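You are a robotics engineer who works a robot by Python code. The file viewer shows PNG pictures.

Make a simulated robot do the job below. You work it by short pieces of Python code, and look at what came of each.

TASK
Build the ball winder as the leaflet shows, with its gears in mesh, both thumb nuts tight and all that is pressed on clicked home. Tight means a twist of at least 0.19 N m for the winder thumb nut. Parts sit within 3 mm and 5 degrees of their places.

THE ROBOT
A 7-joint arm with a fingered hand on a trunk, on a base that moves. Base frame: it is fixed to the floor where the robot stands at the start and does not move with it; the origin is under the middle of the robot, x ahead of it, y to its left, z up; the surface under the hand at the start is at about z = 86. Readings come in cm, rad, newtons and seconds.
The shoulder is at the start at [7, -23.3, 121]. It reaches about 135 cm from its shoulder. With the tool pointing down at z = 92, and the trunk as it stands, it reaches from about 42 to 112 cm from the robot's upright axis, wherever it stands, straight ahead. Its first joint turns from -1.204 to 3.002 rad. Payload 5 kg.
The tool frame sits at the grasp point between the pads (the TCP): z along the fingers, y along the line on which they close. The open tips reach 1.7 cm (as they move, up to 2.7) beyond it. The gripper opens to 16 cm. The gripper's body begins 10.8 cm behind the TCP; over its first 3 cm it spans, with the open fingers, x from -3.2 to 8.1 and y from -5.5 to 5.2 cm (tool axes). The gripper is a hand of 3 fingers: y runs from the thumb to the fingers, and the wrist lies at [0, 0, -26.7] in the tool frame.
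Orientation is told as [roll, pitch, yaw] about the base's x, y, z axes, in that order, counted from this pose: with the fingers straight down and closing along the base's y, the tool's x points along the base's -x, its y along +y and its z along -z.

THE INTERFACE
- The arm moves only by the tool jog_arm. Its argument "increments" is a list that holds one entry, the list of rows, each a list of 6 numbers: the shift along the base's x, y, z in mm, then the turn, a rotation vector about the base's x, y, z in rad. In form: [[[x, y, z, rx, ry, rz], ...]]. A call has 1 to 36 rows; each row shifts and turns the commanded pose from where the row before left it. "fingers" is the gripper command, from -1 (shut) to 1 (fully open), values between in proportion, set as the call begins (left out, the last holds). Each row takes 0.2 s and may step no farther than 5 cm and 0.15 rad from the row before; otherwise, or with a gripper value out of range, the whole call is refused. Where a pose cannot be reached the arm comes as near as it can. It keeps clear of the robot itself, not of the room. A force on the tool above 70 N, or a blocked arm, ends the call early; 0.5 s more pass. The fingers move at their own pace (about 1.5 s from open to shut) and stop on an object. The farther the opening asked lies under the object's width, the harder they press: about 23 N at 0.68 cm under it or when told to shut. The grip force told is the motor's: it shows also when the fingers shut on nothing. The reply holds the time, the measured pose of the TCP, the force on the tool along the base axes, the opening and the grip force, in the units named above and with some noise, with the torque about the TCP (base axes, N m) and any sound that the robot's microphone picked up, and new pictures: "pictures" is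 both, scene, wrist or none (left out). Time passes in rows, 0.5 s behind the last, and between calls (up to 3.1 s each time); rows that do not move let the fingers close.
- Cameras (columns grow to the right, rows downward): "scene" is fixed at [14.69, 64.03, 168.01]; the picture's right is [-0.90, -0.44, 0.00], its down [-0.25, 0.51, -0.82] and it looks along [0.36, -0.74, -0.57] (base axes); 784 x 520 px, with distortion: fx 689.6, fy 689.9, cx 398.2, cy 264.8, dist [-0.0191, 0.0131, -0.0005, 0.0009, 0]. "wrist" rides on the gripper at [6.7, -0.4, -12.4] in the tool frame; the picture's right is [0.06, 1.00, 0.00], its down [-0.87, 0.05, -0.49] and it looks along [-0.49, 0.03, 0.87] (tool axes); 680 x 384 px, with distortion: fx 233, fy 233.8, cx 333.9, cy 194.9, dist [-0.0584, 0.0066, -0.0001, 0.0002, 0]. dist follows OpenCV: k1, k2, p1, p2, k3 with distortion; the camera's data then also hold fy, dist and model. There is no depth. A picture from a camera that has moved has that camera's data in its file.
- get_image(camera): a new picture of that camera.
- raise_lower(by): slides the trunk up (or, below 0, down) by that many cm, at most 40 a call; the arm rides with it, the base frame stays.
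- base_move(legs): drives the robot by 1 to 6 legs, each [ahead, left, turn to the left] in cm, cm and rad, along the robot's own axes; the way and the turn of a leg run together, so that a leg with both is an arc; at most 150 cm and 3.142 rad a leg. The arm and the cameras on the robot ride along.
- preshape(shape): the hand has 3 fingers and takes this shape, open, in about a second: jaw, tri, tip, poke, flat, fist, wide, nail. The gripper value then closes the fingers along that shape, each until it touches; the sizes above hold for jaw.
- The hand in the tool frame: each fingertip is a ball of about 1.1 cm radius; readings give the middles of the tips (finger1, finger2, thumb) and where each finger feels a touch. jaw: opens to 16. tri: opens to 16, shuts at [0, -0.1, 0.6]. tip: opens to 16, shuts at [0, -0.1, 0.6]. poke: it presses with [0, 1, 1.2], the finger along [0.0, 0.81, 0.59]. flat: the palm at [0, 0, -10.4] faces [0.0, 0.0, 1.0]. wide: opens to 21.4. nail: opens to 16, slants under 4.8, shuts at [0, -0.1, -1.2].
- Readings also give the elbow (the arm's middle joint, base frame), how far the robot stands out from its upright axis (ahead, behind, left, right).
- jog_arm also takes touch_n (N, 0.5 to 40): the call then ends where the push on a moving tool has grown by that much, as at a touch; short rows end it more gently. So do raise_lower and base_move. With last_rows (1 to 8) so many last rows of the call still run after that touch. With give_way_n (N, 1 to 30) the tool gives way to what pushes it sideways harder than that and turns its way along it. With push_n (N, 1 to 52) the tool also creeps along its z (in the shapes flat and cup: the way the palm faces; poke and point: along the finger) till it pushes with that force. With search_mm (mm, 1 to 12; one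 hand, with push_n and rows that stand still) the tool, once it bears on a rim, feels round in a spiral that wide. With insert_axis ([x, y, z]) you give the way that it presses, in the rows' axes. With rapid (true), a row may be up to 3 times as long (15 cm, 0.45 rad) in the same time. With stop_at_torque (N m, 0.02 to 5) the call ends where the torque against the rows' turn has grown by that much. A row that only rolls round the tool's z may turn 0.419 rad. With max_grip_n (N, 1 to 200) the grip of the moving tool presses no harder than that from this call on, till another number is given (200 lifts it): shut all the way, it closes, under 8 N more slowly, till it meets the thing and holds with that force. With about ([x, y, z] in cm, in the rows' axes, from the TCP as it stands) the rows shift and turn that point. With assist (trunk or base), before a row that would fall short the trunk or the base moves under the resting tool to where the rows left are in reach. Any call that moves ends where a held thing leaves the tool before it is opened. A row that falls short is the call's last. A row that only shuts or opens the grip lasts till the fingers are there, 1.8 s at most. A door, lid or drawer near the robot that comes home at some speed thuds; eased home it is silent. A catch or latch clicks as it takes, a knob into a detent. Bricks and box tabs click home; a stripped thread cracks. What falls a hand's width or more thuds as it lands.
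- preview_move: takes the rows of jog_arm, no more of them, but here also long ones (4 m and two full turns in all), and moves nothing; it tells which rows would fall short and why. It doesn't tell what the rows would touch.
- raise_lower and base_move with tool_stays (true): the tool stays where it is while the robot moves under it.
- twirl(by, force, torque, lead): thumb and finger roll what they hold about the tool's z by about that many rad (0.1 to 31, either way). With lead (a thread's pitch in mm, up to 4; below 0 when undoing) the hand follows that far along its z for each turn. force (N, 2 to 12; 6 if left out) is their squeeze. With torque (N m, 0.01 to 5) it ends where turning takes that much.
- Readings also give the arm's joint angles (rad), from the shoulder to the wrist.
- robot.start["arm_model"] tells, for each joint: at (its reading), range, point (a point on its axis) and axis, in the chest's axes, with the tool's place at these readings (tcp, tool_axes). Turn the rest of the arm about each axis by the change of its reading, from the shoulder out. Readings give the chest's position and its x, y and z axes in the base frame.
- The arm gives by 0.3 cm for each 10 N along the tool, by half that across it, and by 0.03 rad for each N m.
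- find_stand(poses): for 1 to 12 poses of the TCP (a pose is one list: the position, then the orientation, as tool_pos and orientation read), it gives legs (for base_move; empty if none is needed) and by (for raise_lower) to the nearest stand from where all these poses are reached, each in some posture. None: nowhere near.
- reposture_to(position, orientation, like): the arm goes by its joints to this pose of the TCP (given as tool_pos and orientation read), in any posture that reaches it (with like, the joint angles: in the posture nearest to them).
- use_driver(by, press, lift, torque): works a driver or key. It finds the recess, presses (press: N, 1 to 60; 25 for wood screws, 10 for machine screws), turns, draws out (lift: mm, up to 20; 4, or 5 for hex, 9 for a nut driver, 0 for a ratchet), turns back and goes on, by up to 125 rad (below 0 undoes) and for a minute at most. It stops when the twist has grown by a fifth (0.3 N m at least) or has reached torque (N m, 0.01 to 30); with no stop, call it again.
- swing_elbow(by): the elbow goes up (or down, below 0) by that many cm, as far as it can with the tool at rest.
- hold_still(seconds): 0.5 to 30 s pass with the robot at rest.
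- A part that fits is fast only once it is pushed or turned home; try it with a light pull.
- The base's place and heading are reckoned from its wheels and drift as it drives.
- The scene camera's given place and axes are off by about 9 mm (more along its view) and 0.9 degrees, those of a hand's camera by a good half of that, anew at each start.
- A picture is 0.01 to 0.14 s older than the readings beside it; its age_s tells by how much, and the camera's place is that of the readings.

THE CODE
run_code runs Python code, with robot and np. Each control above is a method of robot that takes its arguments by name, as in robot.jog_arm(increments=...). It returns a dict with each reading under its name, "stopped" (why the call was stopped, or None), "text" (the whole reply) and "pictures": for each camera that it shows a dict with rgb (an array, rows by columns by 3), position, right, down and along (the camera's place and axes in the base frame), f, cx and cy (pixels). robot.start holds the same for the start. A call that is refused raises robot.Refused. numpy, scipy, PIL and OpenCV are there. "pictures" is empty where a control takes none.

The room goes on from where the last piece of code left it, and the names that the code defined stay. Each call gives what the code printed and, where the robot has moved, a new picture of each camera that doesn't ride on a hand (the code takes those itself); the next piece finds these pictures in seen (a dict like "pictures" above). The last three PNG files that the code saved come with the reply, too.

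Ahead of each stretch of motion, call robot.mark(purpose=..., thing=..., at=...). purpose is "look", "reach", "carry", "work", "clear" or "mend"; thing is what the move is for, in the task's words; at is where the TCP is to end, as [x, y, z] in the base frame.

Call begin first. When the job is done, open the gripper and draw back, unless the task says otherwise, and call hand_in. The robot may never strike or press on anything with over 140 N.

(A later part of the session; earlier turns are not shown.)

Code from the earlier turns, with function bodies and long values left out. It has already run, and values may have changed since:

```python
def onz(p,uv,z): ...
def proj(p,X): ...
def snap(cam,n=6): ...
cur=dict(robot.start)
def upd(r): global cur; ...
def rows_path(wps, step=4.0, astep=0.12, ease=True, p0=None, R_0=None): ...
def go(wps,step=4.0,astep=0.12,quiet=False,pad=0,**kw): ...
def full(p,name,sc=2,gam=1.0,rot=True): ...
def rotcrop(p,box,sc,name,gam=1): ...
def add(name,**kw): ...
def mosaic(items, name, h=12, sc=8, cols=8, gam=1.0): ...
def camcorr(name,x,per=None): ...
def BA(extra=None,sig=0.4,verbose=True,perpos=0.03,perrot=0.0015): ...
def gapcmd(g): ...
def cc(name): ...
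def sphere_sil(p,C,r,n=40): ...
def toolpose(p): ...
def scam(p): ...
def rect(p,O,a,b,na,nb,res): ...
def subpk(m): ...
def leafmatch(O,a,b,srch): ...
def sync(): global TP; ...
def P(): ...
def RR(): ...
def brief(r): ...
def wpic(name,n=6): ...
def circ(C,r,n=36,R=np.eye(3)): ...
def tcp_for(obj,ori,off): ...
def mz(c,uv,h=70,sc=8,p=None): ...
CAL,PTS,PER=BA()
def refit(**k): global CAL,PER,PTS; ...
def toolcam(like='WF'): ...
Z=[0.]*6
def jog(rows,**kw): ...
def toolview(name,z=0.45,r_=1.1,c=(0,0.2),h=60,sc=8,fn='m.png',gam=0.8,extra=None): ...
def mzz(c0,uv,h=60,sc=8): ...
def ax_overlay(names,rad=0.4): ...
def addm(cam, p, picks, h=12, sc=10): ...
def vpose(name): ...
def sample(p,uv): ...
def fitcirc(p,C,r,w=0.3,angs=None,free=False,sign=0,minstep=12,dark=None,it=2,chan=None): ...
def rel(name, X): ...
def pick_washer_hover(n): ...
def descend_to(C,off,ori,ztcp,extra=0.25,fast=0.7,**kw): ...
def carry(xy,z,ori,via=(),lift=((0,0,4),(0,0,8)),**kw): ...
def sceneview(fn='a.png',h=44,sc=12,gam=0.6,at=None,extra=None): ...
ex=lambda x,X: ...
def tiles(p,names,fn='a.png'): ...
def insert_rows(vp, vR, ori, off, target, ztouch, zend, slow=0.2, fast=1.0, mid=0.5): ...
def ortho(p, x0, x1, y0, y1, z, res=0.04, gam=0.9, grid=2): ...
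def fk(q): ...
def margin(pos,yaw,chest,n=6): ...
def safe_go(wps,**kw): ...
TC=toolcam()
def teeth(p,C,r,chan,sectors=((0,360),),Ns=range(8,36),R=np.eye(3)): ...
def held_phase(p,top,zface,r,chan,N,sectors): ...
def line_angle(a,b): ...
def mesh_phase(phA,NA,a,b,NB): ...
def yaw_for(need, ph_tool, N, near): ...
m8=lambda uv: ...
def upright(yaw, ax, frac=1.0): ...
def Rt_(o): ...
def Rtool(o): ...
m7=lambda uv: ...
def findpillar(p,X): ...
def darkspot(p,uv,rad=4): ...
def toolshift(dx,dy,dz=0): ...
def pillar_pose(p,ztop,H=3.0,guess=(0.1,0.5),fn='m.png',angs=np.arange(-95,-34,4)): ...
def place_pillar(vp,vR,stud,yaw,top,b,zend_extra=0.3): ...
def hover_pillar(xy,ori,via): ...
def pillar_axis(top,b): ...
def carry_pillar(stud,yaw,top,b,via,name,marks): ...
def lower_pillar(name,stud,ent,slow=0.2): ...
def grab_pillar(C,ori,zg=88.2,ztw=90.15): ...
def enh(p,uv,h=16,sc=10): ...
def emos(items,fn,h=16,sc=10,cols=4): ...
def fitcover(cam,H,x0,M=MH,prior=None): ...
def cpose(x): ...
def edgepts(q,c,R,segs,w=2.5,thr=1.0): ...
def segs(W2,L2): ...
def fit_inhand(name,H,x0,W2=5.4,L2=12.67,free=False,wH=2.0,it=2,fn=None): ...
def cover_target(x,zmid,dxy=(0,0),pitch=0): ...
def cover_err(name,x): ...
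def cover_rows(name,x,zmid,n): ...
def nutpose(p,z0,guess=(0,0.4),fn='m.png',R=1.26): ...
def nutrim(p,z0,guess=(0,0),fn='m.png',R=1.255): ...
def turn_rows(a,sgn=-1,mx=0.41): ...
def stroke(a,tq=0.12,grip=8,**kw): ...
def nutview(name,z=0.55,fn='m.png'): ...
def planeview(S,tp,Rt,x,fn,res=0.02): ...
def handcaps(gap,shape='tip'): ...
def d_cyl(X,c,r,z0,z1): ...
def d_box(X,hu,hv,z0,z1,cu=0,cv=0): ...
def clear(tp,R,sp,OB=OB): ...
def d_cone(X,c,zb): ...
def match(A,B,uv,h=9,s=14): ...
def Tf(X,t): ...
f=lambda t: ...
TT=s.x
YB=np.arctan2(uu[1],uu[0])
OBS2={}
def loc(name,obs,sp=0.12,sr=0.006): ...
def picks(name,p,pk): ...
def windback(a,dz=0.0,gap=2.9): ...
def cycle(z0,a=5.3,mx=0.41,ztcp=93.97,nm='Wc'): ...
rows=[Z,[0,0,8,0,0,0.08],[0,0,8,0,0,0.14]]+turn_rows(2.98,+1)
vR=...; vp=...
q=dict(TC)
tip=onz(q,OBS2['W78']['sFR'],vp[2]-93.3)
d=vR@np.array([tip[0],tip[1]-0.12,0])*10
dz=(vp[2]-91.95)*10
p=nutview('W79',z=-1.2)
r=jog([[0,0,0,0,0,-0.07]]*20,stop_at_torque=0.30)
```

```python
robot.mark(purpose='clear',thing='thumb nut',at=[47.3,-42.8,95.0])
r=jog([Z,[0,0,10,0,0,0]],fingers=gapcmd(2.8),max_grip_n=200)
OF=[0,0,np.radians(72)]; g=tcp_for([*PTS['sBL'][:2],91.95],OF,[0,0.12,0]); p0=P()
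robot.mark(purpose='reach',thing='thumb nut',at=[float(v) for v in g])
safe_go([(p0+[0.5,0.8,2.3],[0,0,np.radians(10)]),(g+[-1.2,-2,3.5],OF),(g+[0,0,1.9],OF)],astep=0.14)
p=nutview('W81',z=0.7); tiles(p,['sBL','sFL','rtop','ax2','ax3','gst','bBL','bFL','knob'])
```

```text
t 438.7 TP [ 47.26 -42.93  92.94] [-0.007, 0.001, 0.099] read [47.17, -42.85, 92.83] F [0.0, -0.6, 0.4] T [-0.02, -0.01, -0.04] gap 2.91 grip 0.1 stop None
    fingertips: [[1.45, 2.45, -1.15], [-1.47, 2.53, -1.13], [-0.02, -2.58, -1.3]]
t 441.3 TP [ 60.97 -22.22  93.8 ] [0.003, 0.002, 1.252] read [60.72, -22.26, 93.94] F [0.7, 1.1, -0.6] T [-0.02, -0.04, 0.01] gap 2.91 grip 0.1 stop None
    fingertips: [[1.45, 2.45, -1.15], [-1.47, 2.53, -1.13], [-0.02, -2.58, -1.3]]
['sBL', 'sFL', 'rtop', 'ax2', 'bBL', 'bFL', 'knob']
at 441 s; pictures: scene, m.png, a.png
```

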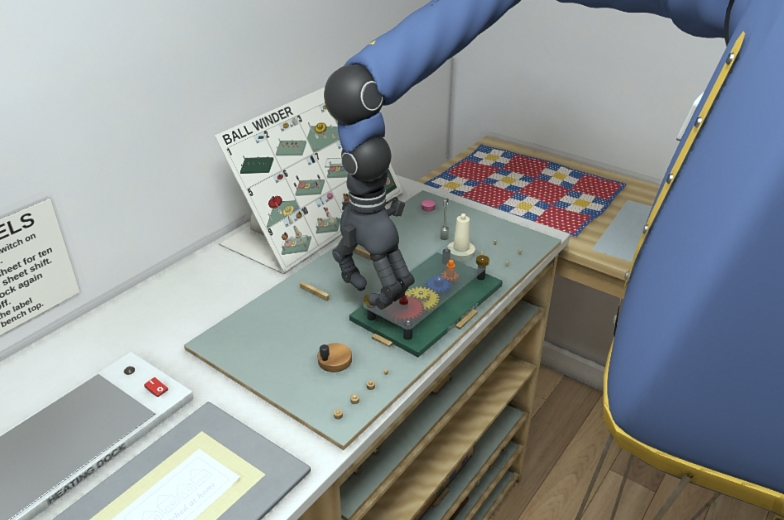

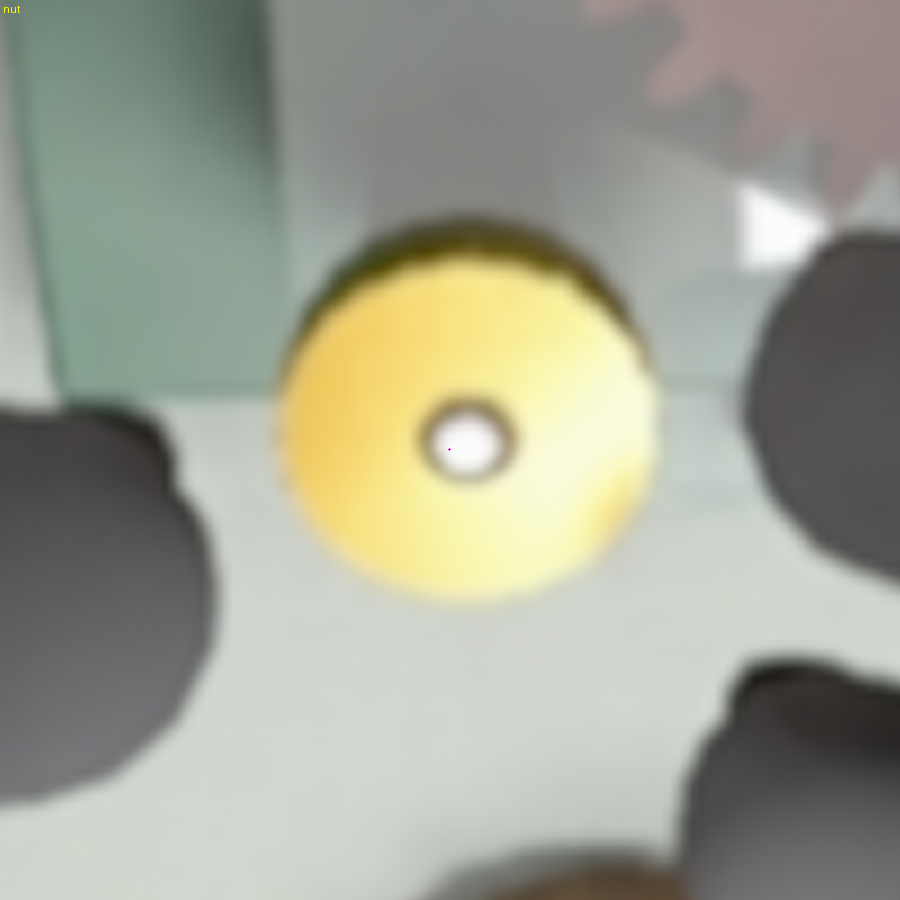

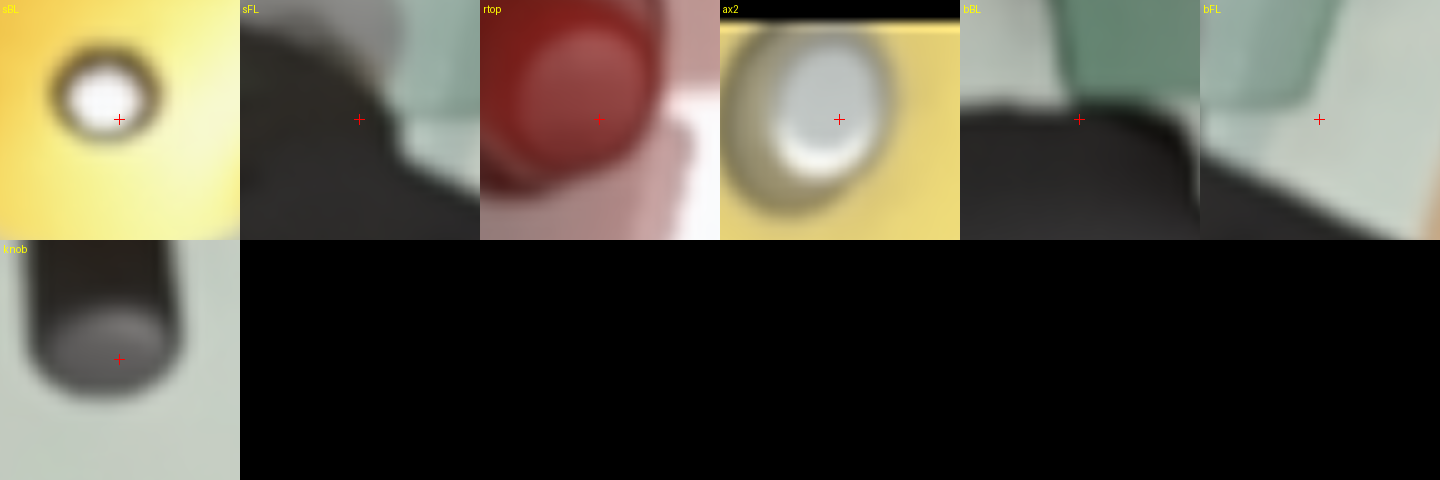

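```python
vp,vR=picks('W81',p,{'sBL':(-14,-19),'rtop':(-15,-18),'ax2':(-9,-17),'bFL':(-8,-14),'knob':(-11,-8)})
q=dict(TC); tip=onz(q,OBS2['W81']['sBL'],vp[2]-93.3); print('stud in tool',tip)
d=vR@np.array([tip[0],tip[1]-0.15,0])*10; dz=(vp[2]-91.92)*10
r=jog([[d[0],d[1],-dz*0.4,0,0,0],[0,0,-dz*0.3,0,0,0],[0,0,-dz*0.2,0,0,0],[0,0,-dz*0.1,0,0,0]],touch_n=2.5)
if r['stopped']: r=jog([[0,0,0.7,0,0,0]])
assert abs(r['contact_force'][2])<3
robot.mark(purpose='work',thing='thumb nut',at=[float(v) for v in P()])
r=jog([Z,Z],fingers=-1,max_grip_n=18)
r=jog([[0,0,0,0,0,-0.07]]*24,stop_at_torque=0.30)
nutview('W82',z=-1.2);
```

```text
W81 res {'sBL': [0.1, 0.2], 'rtop': [0.2, -0.0], 'ax2': [-0.2, -0.1], 'bFL': [-0.1, 0.4], 'knob': [0.0, -0.2]}
pose [ 60.92 -22.11  93.85] [0.   0.   1.25]
stud in tool [0.12 0.11 0.55]
t 442.6 TP [ 61.   -22.23  92.03] [0.003, -0.0, 1.252] read [60.84, -22.25, 91.95] F [0.6, -0.6, -0.6] T [-0.04, -0.01, 0.0] gap 2.91 grip 0.0 stop None
    fingertips: [[1.45, 2.45, -1.15], [-1.47, 2.53, -1.13], [-0.02, -2.58, -1.3]]
t 444.4 TP [ 60.99 -22.22  92.01] [0.001, -0.001, 1.254] read [60.83, -22.23, 91.94] F [-0.7, -0.7, -0.3] T [-0.05, -0.03, 0.07] gap 1.16 grip 18.2 stop None
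    mean force: [-0.29, 0.35, 0.0]
    fingertips: [[1.46, 1.47, -1.16], [-1.47, 1.39, -1.11], [0.0, -1.85, -1.38]]
    touch: [[0.8, 0.96, -0.89], [-1.05, 0.77, -1.06], [0.15, -1.12, -1.19]]
t 450.1 TP [ 60.74 -22.5   92.01] [-0.005, 0.001, 0.071] read [60.62, -22.52, 91.9] F [-2.4, -0.3, 1.6] T [-0.06, -0.07, 0.3] gap 1.02 grip 18.3 stop stopped in row 18: the torque grew by the amount asked; the commanded pose is now the measured one
    fingertips: [[1.48, 1.13, -1.2], [-1.54, 1.43, -1.15], [0.0, -1.85, -1.38]]
    touch: [[0.93, 0.74, -0.95], [-1.05, 0.86, -1.23], [0.17, -1.13, -1.22]]
    stopped in row 18: the torque grew by the amount asked; the commanded pose is now the measured one
at 450 s; pictures: scene, m.png
```

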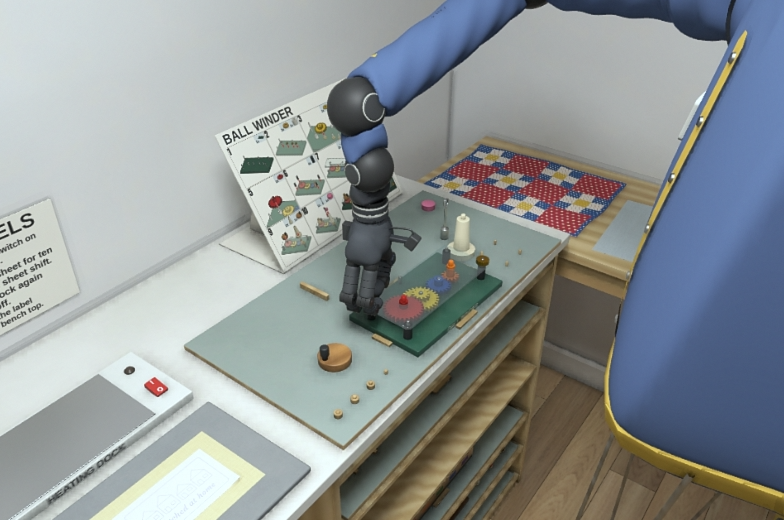

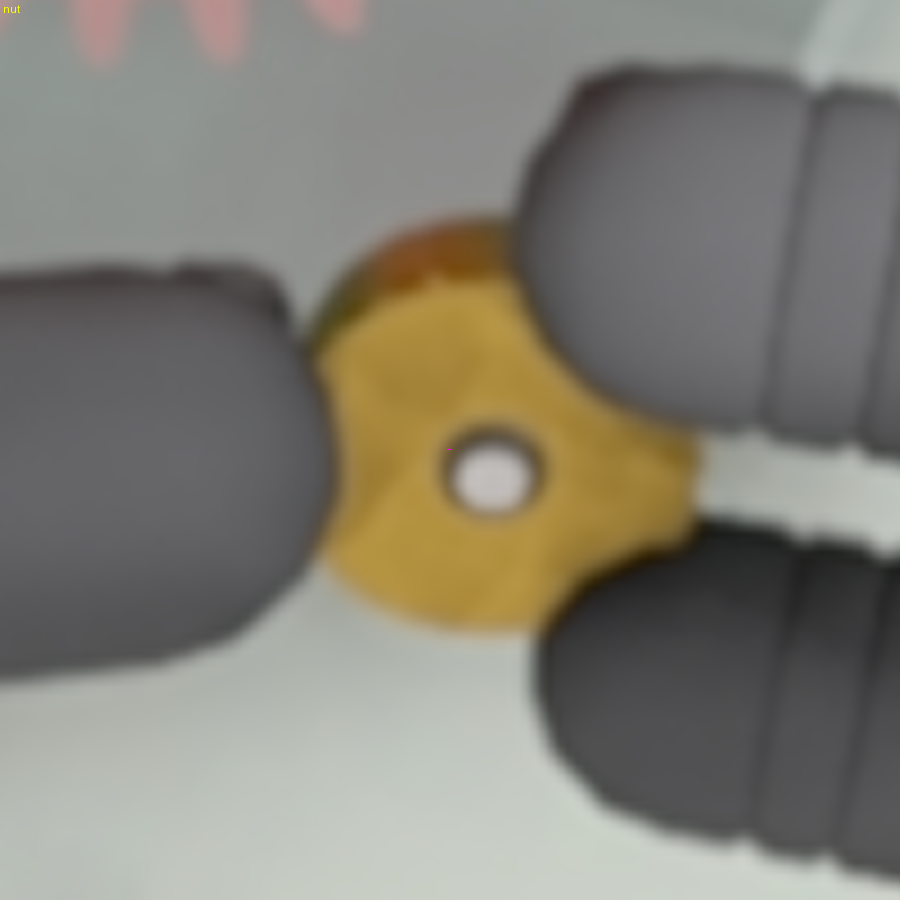

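```python
it=[]; 
for nm in ['W67','W47','W39','W49','W54','W57']:
    q=cc(nm); u=proj(q,[62,-12.3,88.6])[0]; print(nm,np.round(q['position'],1),np.round(u))
    if 20<u[0]<660 and 20<u[1]<364:
        it.append((q,u,nm,np.vstack([proj(q,circ([62,-12.3,z],2.9,30)) for z in (88.6,87.2)])))
mosaic(it,'a.png',h=60,sc=4,cols=3,gam=0.7)
S=scam(snap('scene',12)); Cw=Tf([62,-12.3,88.6],TT); mosaic([(S,proj(S,Cw)[0],'s',np.vstack([proj(S,circ([*Cw[:2],z],2.9,20)) for z in (88.6,87.2)]))],'b.png',h=26,sc=16,gam=0.8)
```

```text
W67 [ 55.3 -19.9 105.6] [479.  82.]
W47 [ 53.8 -42.3 108.4] [300. 313.]
W39 [ 73.1 -27.3 107.7] [442. 225.]
W49 [ 67.7 -22.5 107.8] [195. 116.]
W54 [ 64.7 -18.5 105.8] [234.   1.]
W57 [ 66.1 -19.7 105.5] [199.  43.]
at 450 s; pictures: a.png, b.png
```

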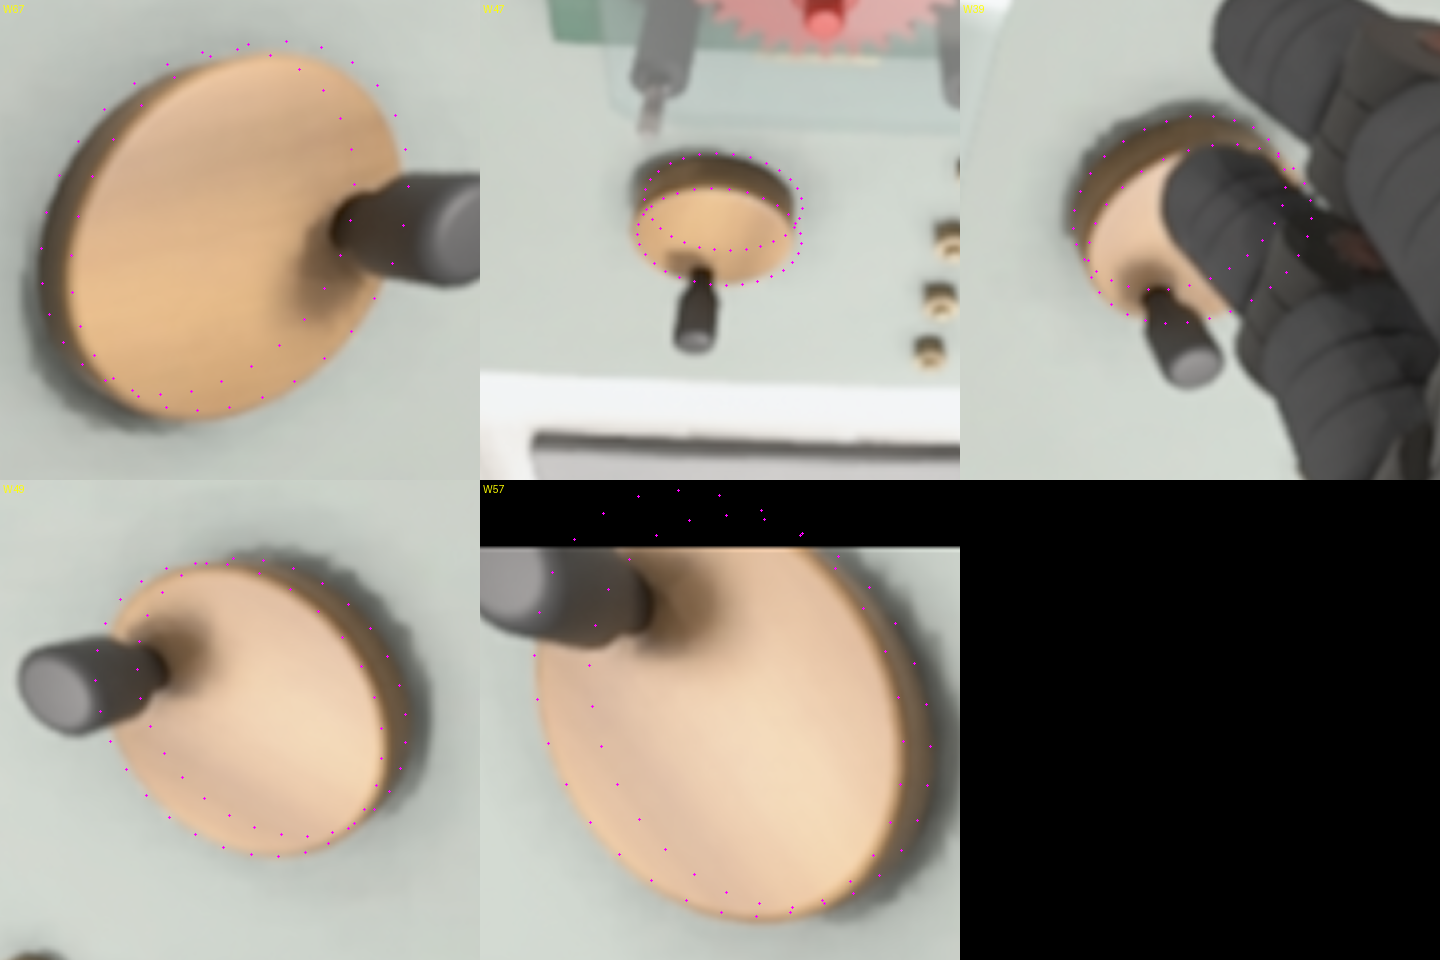

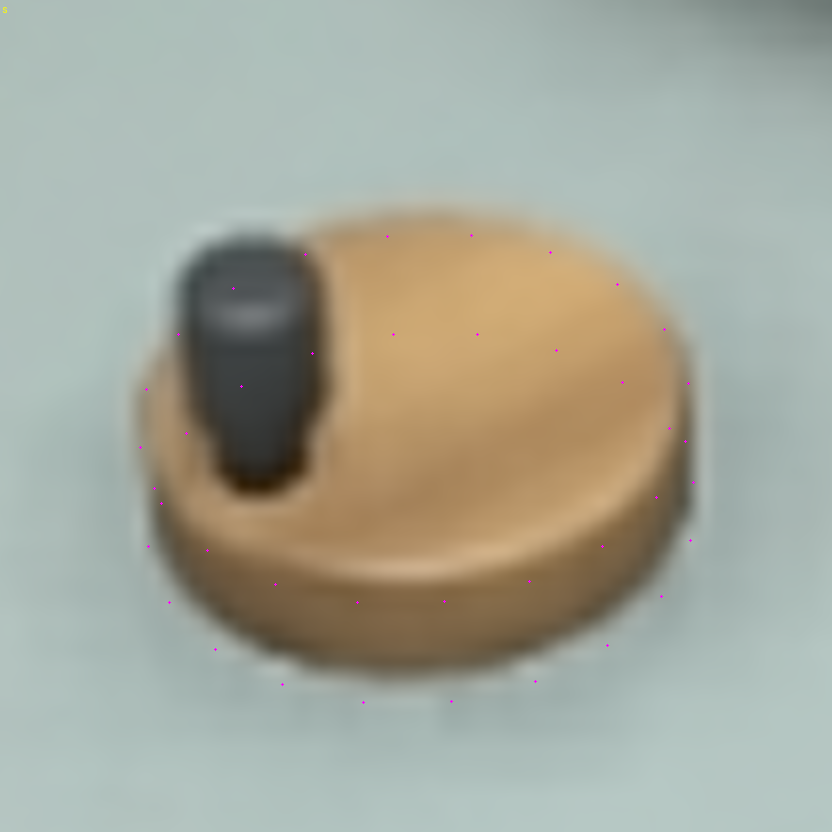

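```python
robot.mark(purpose='clear',thing='thumb nut',at=[60.7,-22.4,96.0])
r=jog([Z,[0,0,15,0,0,0],[0,3,22,0,0,0]],fingers=gapcmd(2.8),max_grip_n=200)
r=upd(robot.preshape(shape='jaw')); brief(r)
Cw=Tf([62.1,-12.3,88.6],TT); kd=np.arctan2(*(PTS['knob']-Cw)[1::-1]); print(Cw,np.degrees(kd))
OK_=[0,0,kd-np.pi/2]; g=tcp_for([*Cw[:2],89.05],OK_,[0,0.2,0])
robot.mark(purpose='reach',thing='crank wheel',at=[float(v) for v in g])
safe_go([(g+[-0.3,-2,6.2],OK_),(g+[0,0,4.5],OK_)],fingers=gapcmd(6.7),step=3.0)
p=wpic('Wh',12)
C2,r_,pts,e=fitcirc(p,Cw,2.9,free=True,w=0.4,chan=(1,0,-1),sign=-1,it=3); print(C2,r_,len(pts),e)
mosaic([(p,proj(p,Cw)[0],'crank',np.vstack([proj(p,pts),proj(p,circ([*C2[:2],87.2],r_,24)),proj(p,PTS['knob'])]))],'m.png',h=90,sc=5,gam=0.8)
```

```text
t 452.2 TP [ 60.72 -22.06  95.5 ] [-0.004, 0.001, 0.063] read [60.65, -21.99, 95.47] F [0.3, -0.2, 0.2] T [0.03, -0.01, -0.01] gap 2.98 grip 0.0 stop None
    fingertips: [[1.5, 2.48, -1.19], [-1.55, 2.46, -1.18], [-0.04, -2.65, -1.27]]
t 453.1 TP [ 60.72 -22.06  95.63] [-0.002, 0.001, 0.062] read [60.6, -22.09, 95.57] F [0.5, 1.1, 0.4] T [0.03, 0.02, 0.03] gap 15.91 grip 0.0 stop None
    fingertips: [[1.55, 8.87, 0.76], [-1.5, 8.92, 0.74], [0.04, -8.79, 0.63]]
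[ 61.88 -10.55  88.6 ] 68.72909210017492
t 454.9 TP [ 61.76 -10.86  93.65] [0.001, -0.001, -0.371] read [61.61, -10.91, 93.61] F [-0.4, -0.1, -0.6] T [-0.01, 0.02, 0.01] gap 7.15 grip 1.6 stop None
    fingertips: [[1.55, 4.35, 0.65], [-1.53, 4.44, 0.66], [-0.04, -5.08, 0.46]]
[ 61.88 -10.72  88.6 ] 2.9232889954704873 42 0.012891796018439372
at 455 s; pictures: scene, m.png
```

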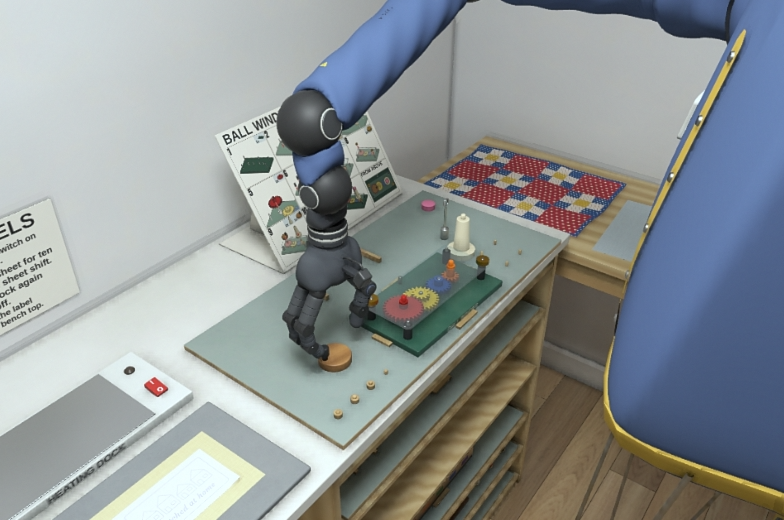

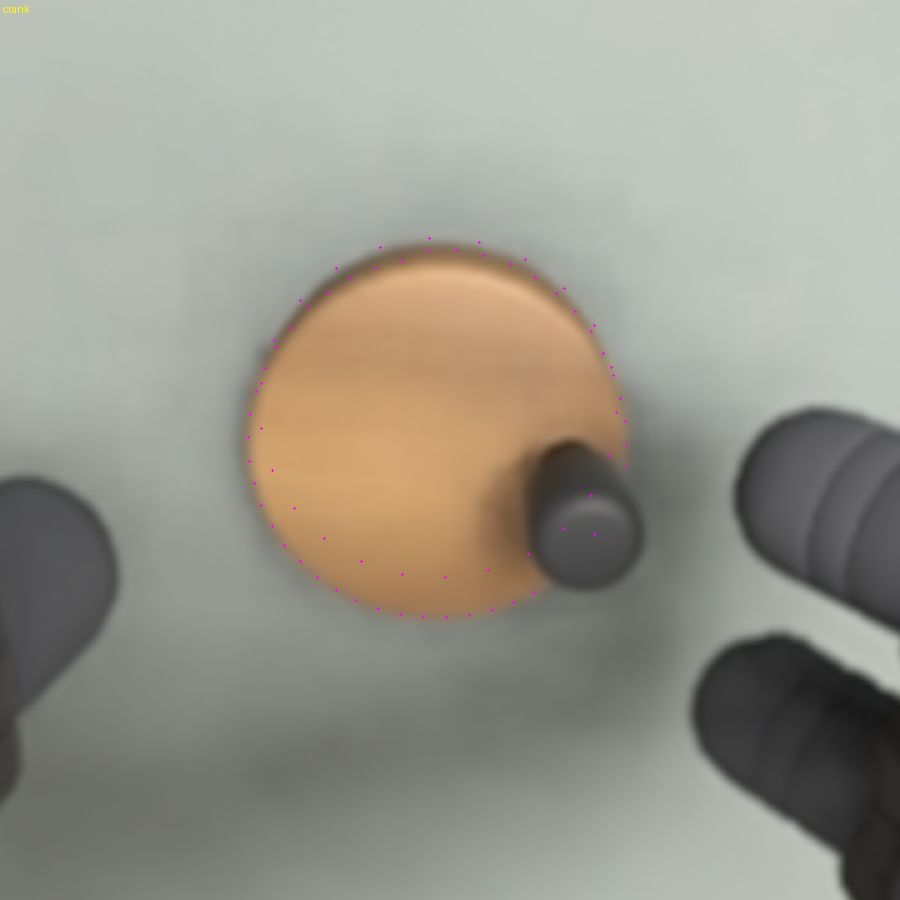

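```python
C2,r_,pts,e=fitcirc(p,C2,2.9,free=True,w=0.3,chan=(1,0,-1),sign=-1,it=3,angs=np.radians(np.arange(159+80,159+281,4))); print(C2,r_,len(pts),e)
r=descend_to(C2,(0,0.2),OK_,89.15,extra=0.35,fast=1.0,touch_n=2.5)
p=wpic('Wref',10)
def wheel(p,z0,guess=(0,0.2),fn='m.png',R=2.88):
    q=dict(TC); q['rgb']=p['rgb']
    C,r_,pts,e=fitcirc(q,[guess[0],guess[1],z0],R,free=True,w=0.35,minstep=20,chan=(1,0,-1),sign=-1,it=3,angs=np.radians(np.r_[np.arange(76,288,4)]))
    zz=TC['position'][2]+(z0-TC['position'][2])*R/r_; uv=proj(q,C)[0]
    print('rim',np.round(C,3),round(r_,3),len(pts),round(e,3),'z by size',round(zz,2),np.round(onz(q,uv,zz),3))
    if fn: mosaic([(q,uv,'wheel',np.vstack([proj(q,pts),[uv],proj(q,circ(C,r_,24)),proj(q,circ(C+[0,0,1.35],r_,24))]))],fn,h=80,sc=6,gam=0.8)
    return C
C=wheel(p,0.45)
```

```text
[ 61.89 -10.74  88.6 ] 2.9067887506814682 39 0.004691033250587395
t 457.9 TP [ 61.95 -10.75  89.15] [0.005, -0.001, -0.369] read [61.88, -10.79, 89.18] F [0.0, 0.1, 3.5] T [0.11, 0.0, 0.0] gap 6.66 grip 0.1 stop stopped in row 8: the force on the tool changed by as much as was asked; the commanded pose now lies on the row's line, as far along as the tool got
    fingertips: [[1.55, 4.35, 0.65], [-1.44, 4.29, 0.55], [0.02, -4.6, 0.52]]
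    touch: [[1.47, 4.46, 1.86], -, -]
    stopped in row 8: the force on the tool changed by as much as was asked; the commanded pose now lies on the row's line, as far along as the tool got
rim [0.02 0.11 0.45] 2.884 40 0.005 z by size 0.43 [0.03 0.11 0.43]
at 458 s; pictures: scene, m.png
```

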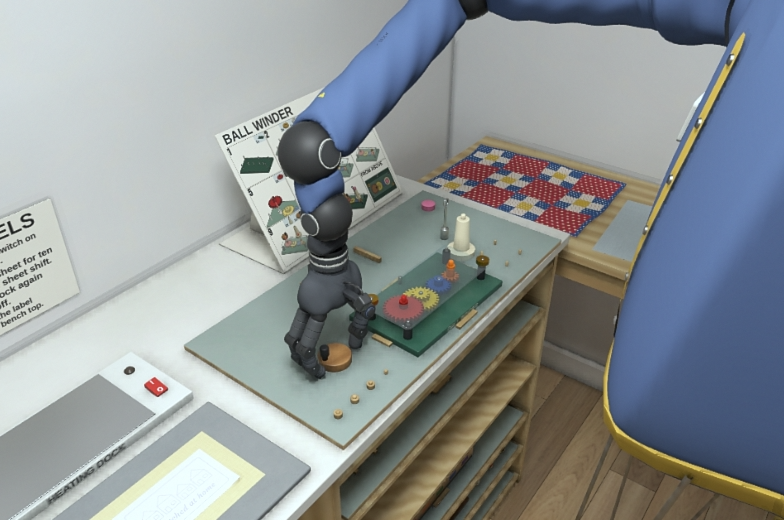

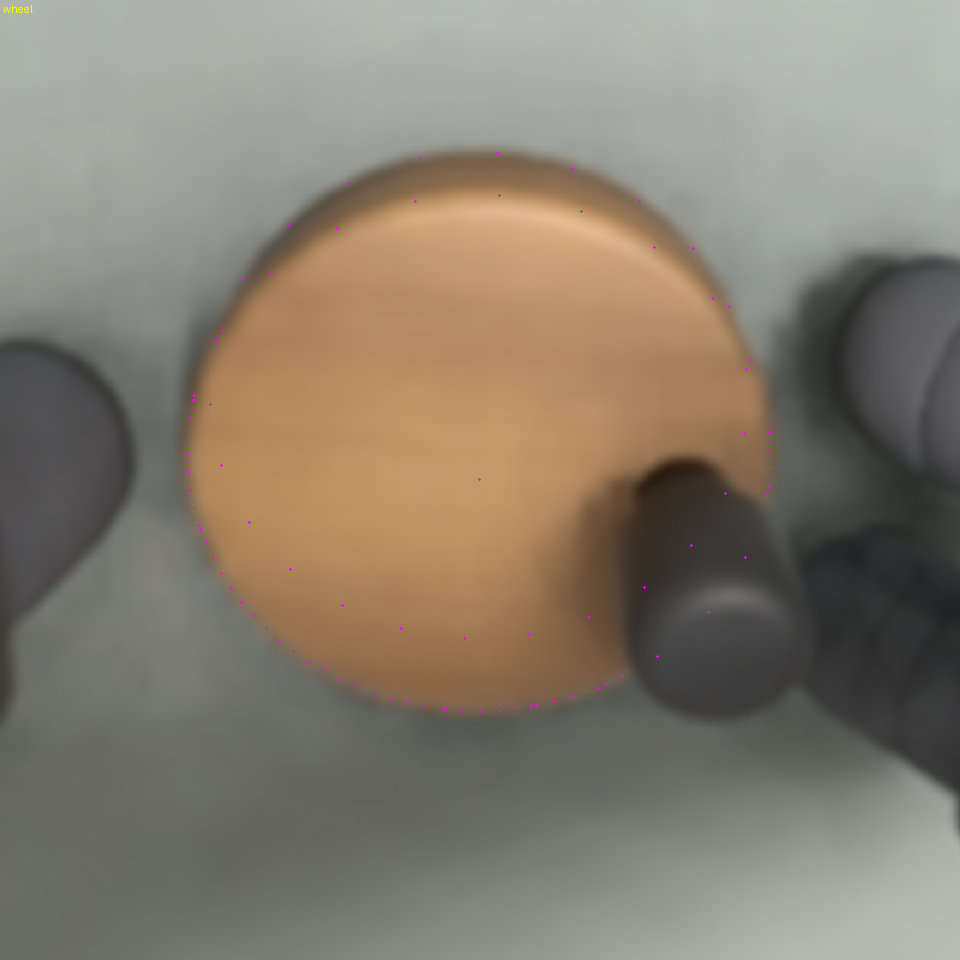

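```python
r=jog([Z,Z],fingers=-1,max_grip_n=9); assert r['grasp_force']>4
robot.mark(purpose='carry',thing='crank wheel',at=[float(PTS['rtop'][0]),float(PTS['rtop'][1]),94.2])
r=jog([[0,0,4,0,0,0],[0,0,8,0,0,0]])
p=wpic('W83',10); C=wheel(p,0.48,guess=(0,0.25))
q=dict(TC); q['rgb']=p['rgb']; print(cur["joints allow a turn about the tool's z of"])
kb=onz(q,mz(proj(q,[0.02,0.11,0.45])[0],(720,652),80,6),-2.3); print('knob',kb)
```

```text
t 459.4 TP [ 61.92 -10.77  89.19] [0.007, -0.001, -0.37] read [61.86, -10.81, 89.21] F [0.4, 1.0, 2.6] T [0.1, 0.01, -0.03] gap 5.16 grip 9.5 stop None
    mean force: [0.38, 1.08, 2.2]
    fingertips: [[1.47, 3.63, 0.65], [-1.51, 3.54, 0.73], [0.04, -3.89, 0.58]]
    touch: [[1.49, 3.39, 1.63], [-1.04, 2.71, 0.69], [0.13, -2.78, 0.6]]
t 460.3 TP [ 61.81 -10.99  90.39] [-0.001, -0.002, -0.37] read [61.71, -10.97, 90.25] F [-1.0, 0.3, 0.0] T [0.02, 0.0, 0.01] gap 5.03 grip 8.9 stop None
    fingertips: [[1.52, 3.46, 0.64], [-1.5, 3.46, 0.68], [0.11, -3.69, 0.55]]
    touch: [[1.19, 2.71, 0.71], [-1.12, 2.71, 0.58], [0.06, -2.82, 0.49]]
rim [0.04 0.18 0.48] 2.89 41 0.009 z by size 0.44 [0.06 0.18 0.44]
[1.222, -4.887]
knob [ 0.03  2.1  -2.3 ]
at 460 s; pictures: scene, m.png
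```

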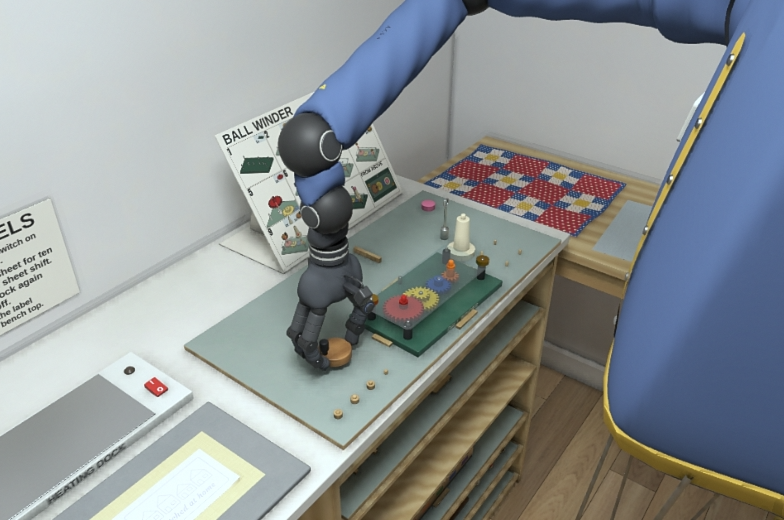

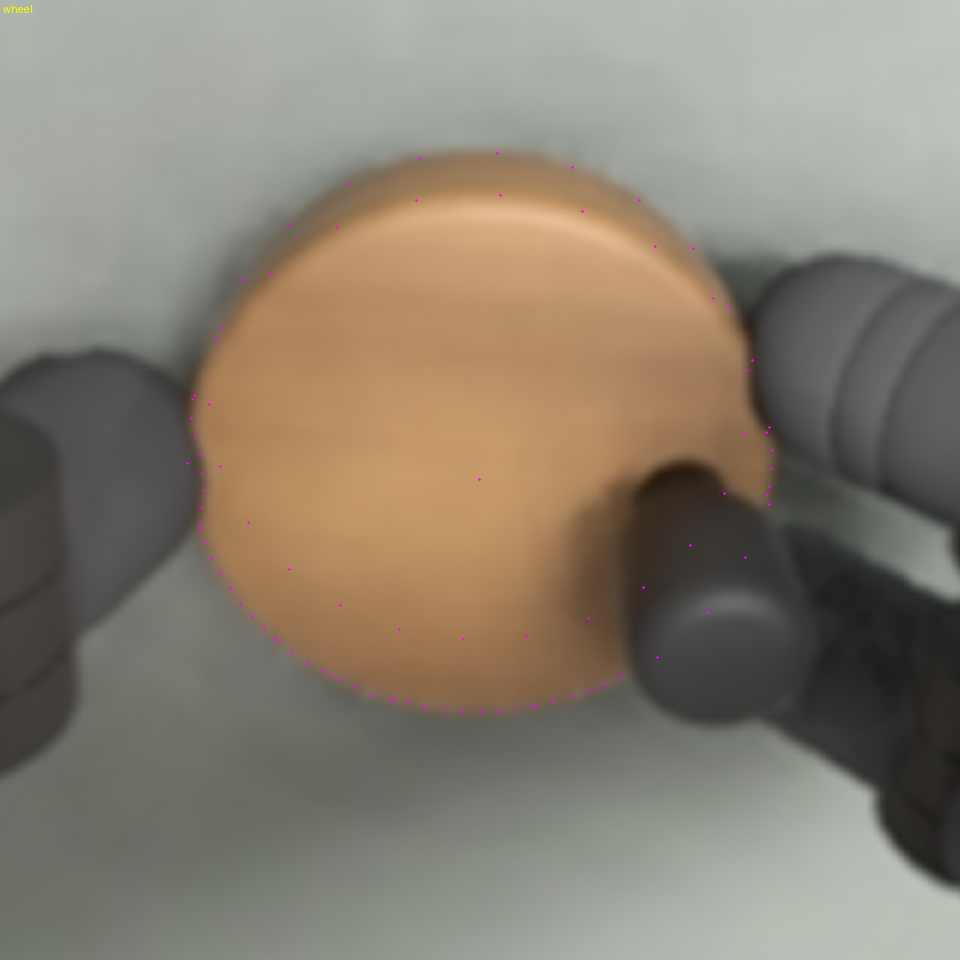

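```python
ent=np.array([0.04,0.18,1.86]); OK2=[0,0,YB+np.pi]
g=tcp_for(PTS['rtop'],OK2,ent); p0=P(); y0=np.radians(-21); y1=YB+np.pi
safe_go([(p0+[-0.3,-0.8,3.5],[0,0,y0+0.12*(y1-y0)]),(p0+[-1.5,-3.5,6.6],[0,0,y0+0.35*(y1-y0)]),(g+[2,4.5,2.2],[0,0,y0+0.7*(y1-y0)]),(g+[0,0,1.5],OK2)],astep=0.145)
p=wpic('W84',12); C=wheel(p,0.48,guess=(0.04,0.2))
tiles(p,['sBL','sFL','sBR','otop','ax2','ax3','gst','bBL','bFL','bBR','sFR'])
```

```text
t 465.6 TP [ 55.83 -24.72  96.5 ] [-0.005, -0.001, 2.909] read [55.58, -25.0, 96.26] F [1.2, -0.2, 0.0] T [0.0, 0.04, 0.01] gap 5.03 grip 9.0 stop None
    fingertips: [[1.52, 3.46, 0.64], [-1.5, 3.46, 0.68], [0.11, -3.69, 0.55]]
    touch: [[1.26, 2.72, 0.82], [-1.11, 2.68, 0.6], [0.07, -2.89, 0.5]]
rim [0.01 0.13 0.48] 2.858 37 0.01 z by size 0.58 [-0.04  0.14  0.58]
['sBL', 'sFL', 'sBR', 'otop', 'ax2', 'ax3', 'gst', 'bBL', 'bFL', 'bBR', 'sFR']
at 466 s; pictures: scene, m.png, a.png
```

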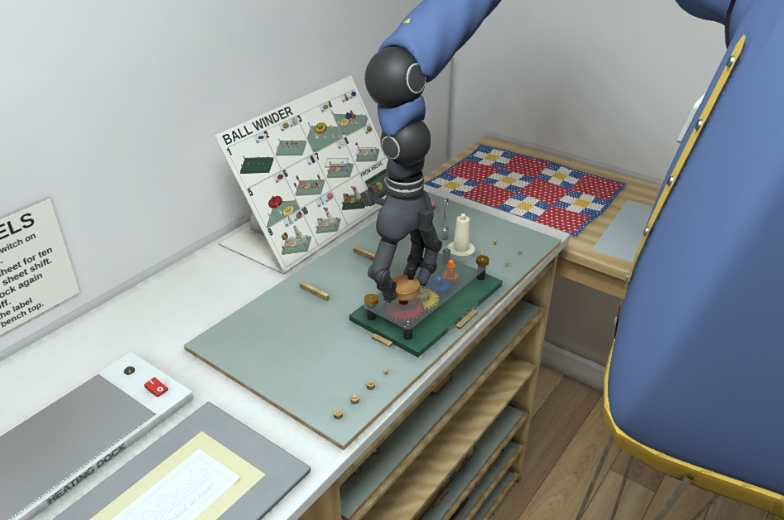

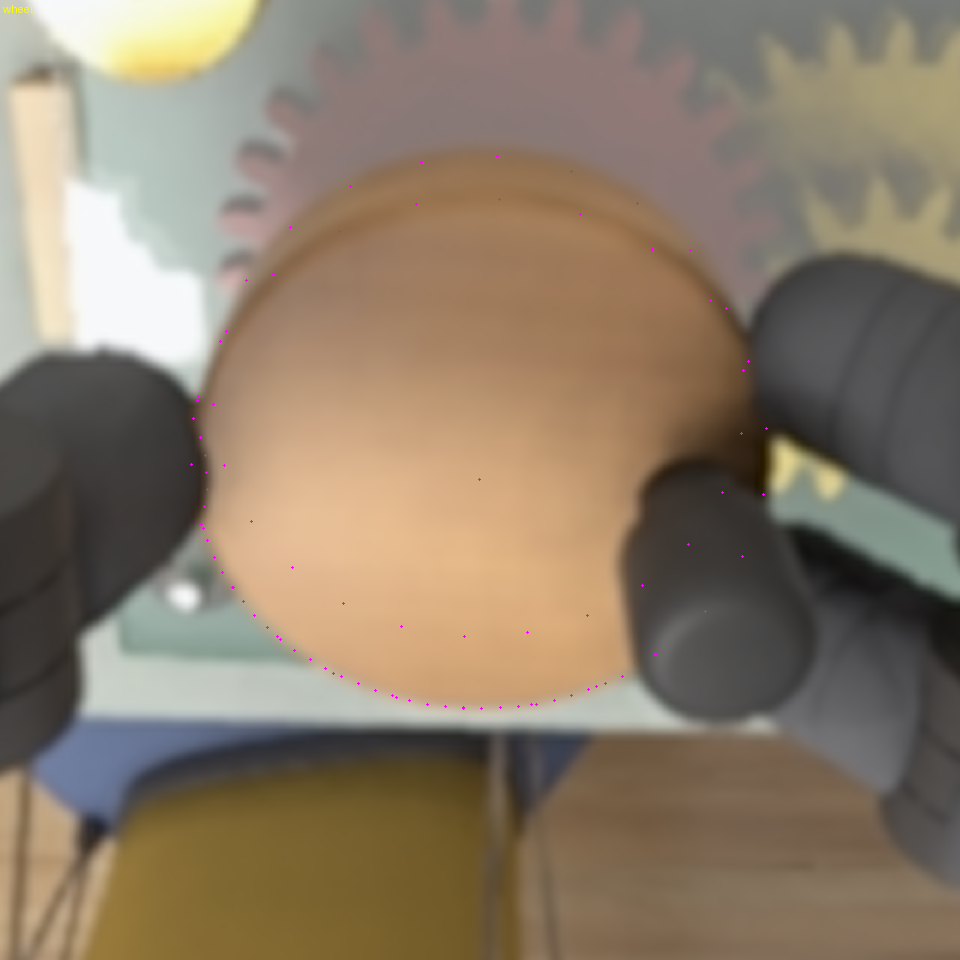

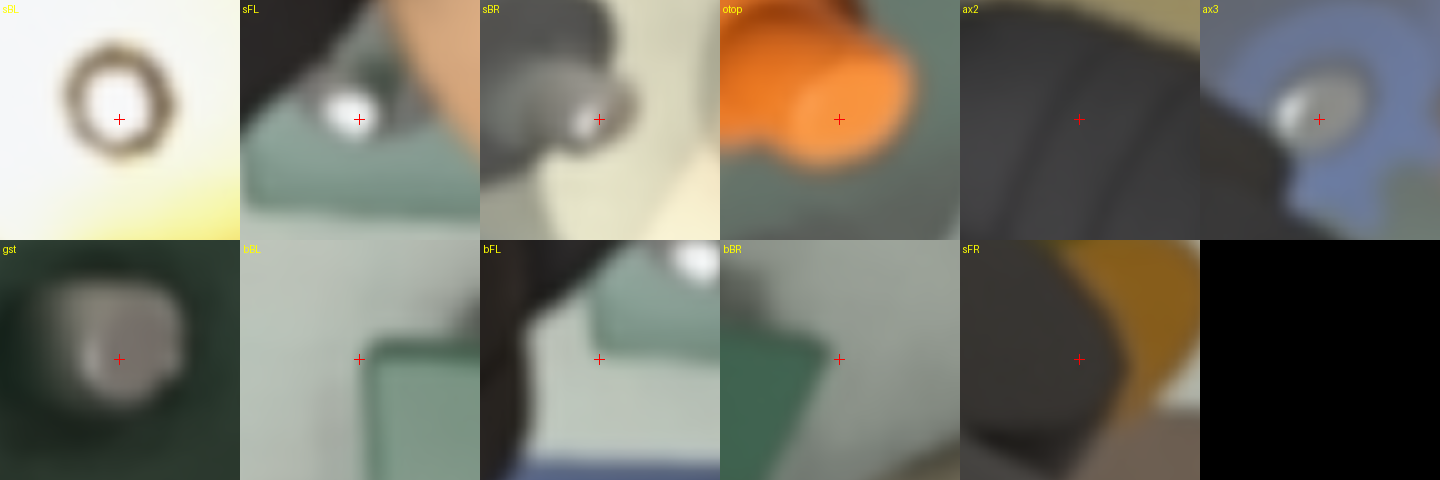

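```python
vp,vR=picks('W84',p,{'sBL':(0,-17),'sFL':(-7,-6),'sBR':(3,-4),'otop':(10,-14),'ax3':(5,-7),'gst':(14,-15),'bBL':(8,-12),'bFL':(-4,-3)})
ent=np.array([0.02,0.15,1.88])
rows=insert_rows(vp,vR,vR,ent,PTS['rtop'],93.25+1.88,93.25+1.88-1.3,slow=0.15,mid=0.15)
r=jog(rows,touch_n=4)
p=wpic('W85',12); C=wheel(p,0.45,guess=(0.02,0.15))
sceneview('b.png',h=36,sc=14,gam=0.7,at=PTS['rtop']+[0,0,1]);
tiles(p,['sBL','sFL','sBR','otop','ax2','ax3','gst','bBL','bFL','bBR'])
```

```text
W84 res {'sBL': [0.2, -0.0], 'sFL': [0.6, -0.1], 'sBR': [0.3, -0.3], 'otop': [-0.3, 0.7], 'ax3': [0.1, 0.0], 'gst': [-0.8, 0.4], 'bBL': [-0.6, -0.3], 'bFL': [0.1, -0.0]}
pose [ 55.73 -24.68  96.47] [-0.    0.    2.91]
shift [ 0.04 -0.24 -1.34]
t 469.0 TP [ 55.91 -24.9   94.19] [-0.004, -0.003, 2.906] read [55.8, -25.06, 94.18] F [-0.3, -1.0, 0.9] T [-0.02, 0.05, 0.0] gap 5.02 grip 8.5 stop stopped in row 13: the force on the tool changed by as much as was asked; the commanded pose now lies on the row's line, as far along as the tool got
    fingertips: [[1.52, 3.46, 0.64], [-1.5, 3.46, 0.68], [0.01, -3.63, 0.48]]
    touch: [[1.23, 2.8, 0.68], [-1.21, 2.62, 0.59], [0.14, -2.81, 0.52]]
    stopped in row 13: the force on the tool changed by as much as was asked; the commanded pose now lies on the row's line, as far along as the tool got
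rim [-0.02  0.17  0.45] 2.866 37 0.007 z by size 0.51 [-0.05  0.18  0.51]
['sBL', 'sFL', 'sBR', 'otop', 'ax2', 'ax3', 'gst', 'bBL', 'bFL', 'bBR']
at 469 s; pictures: scene, m.png, b.png, a.png
```

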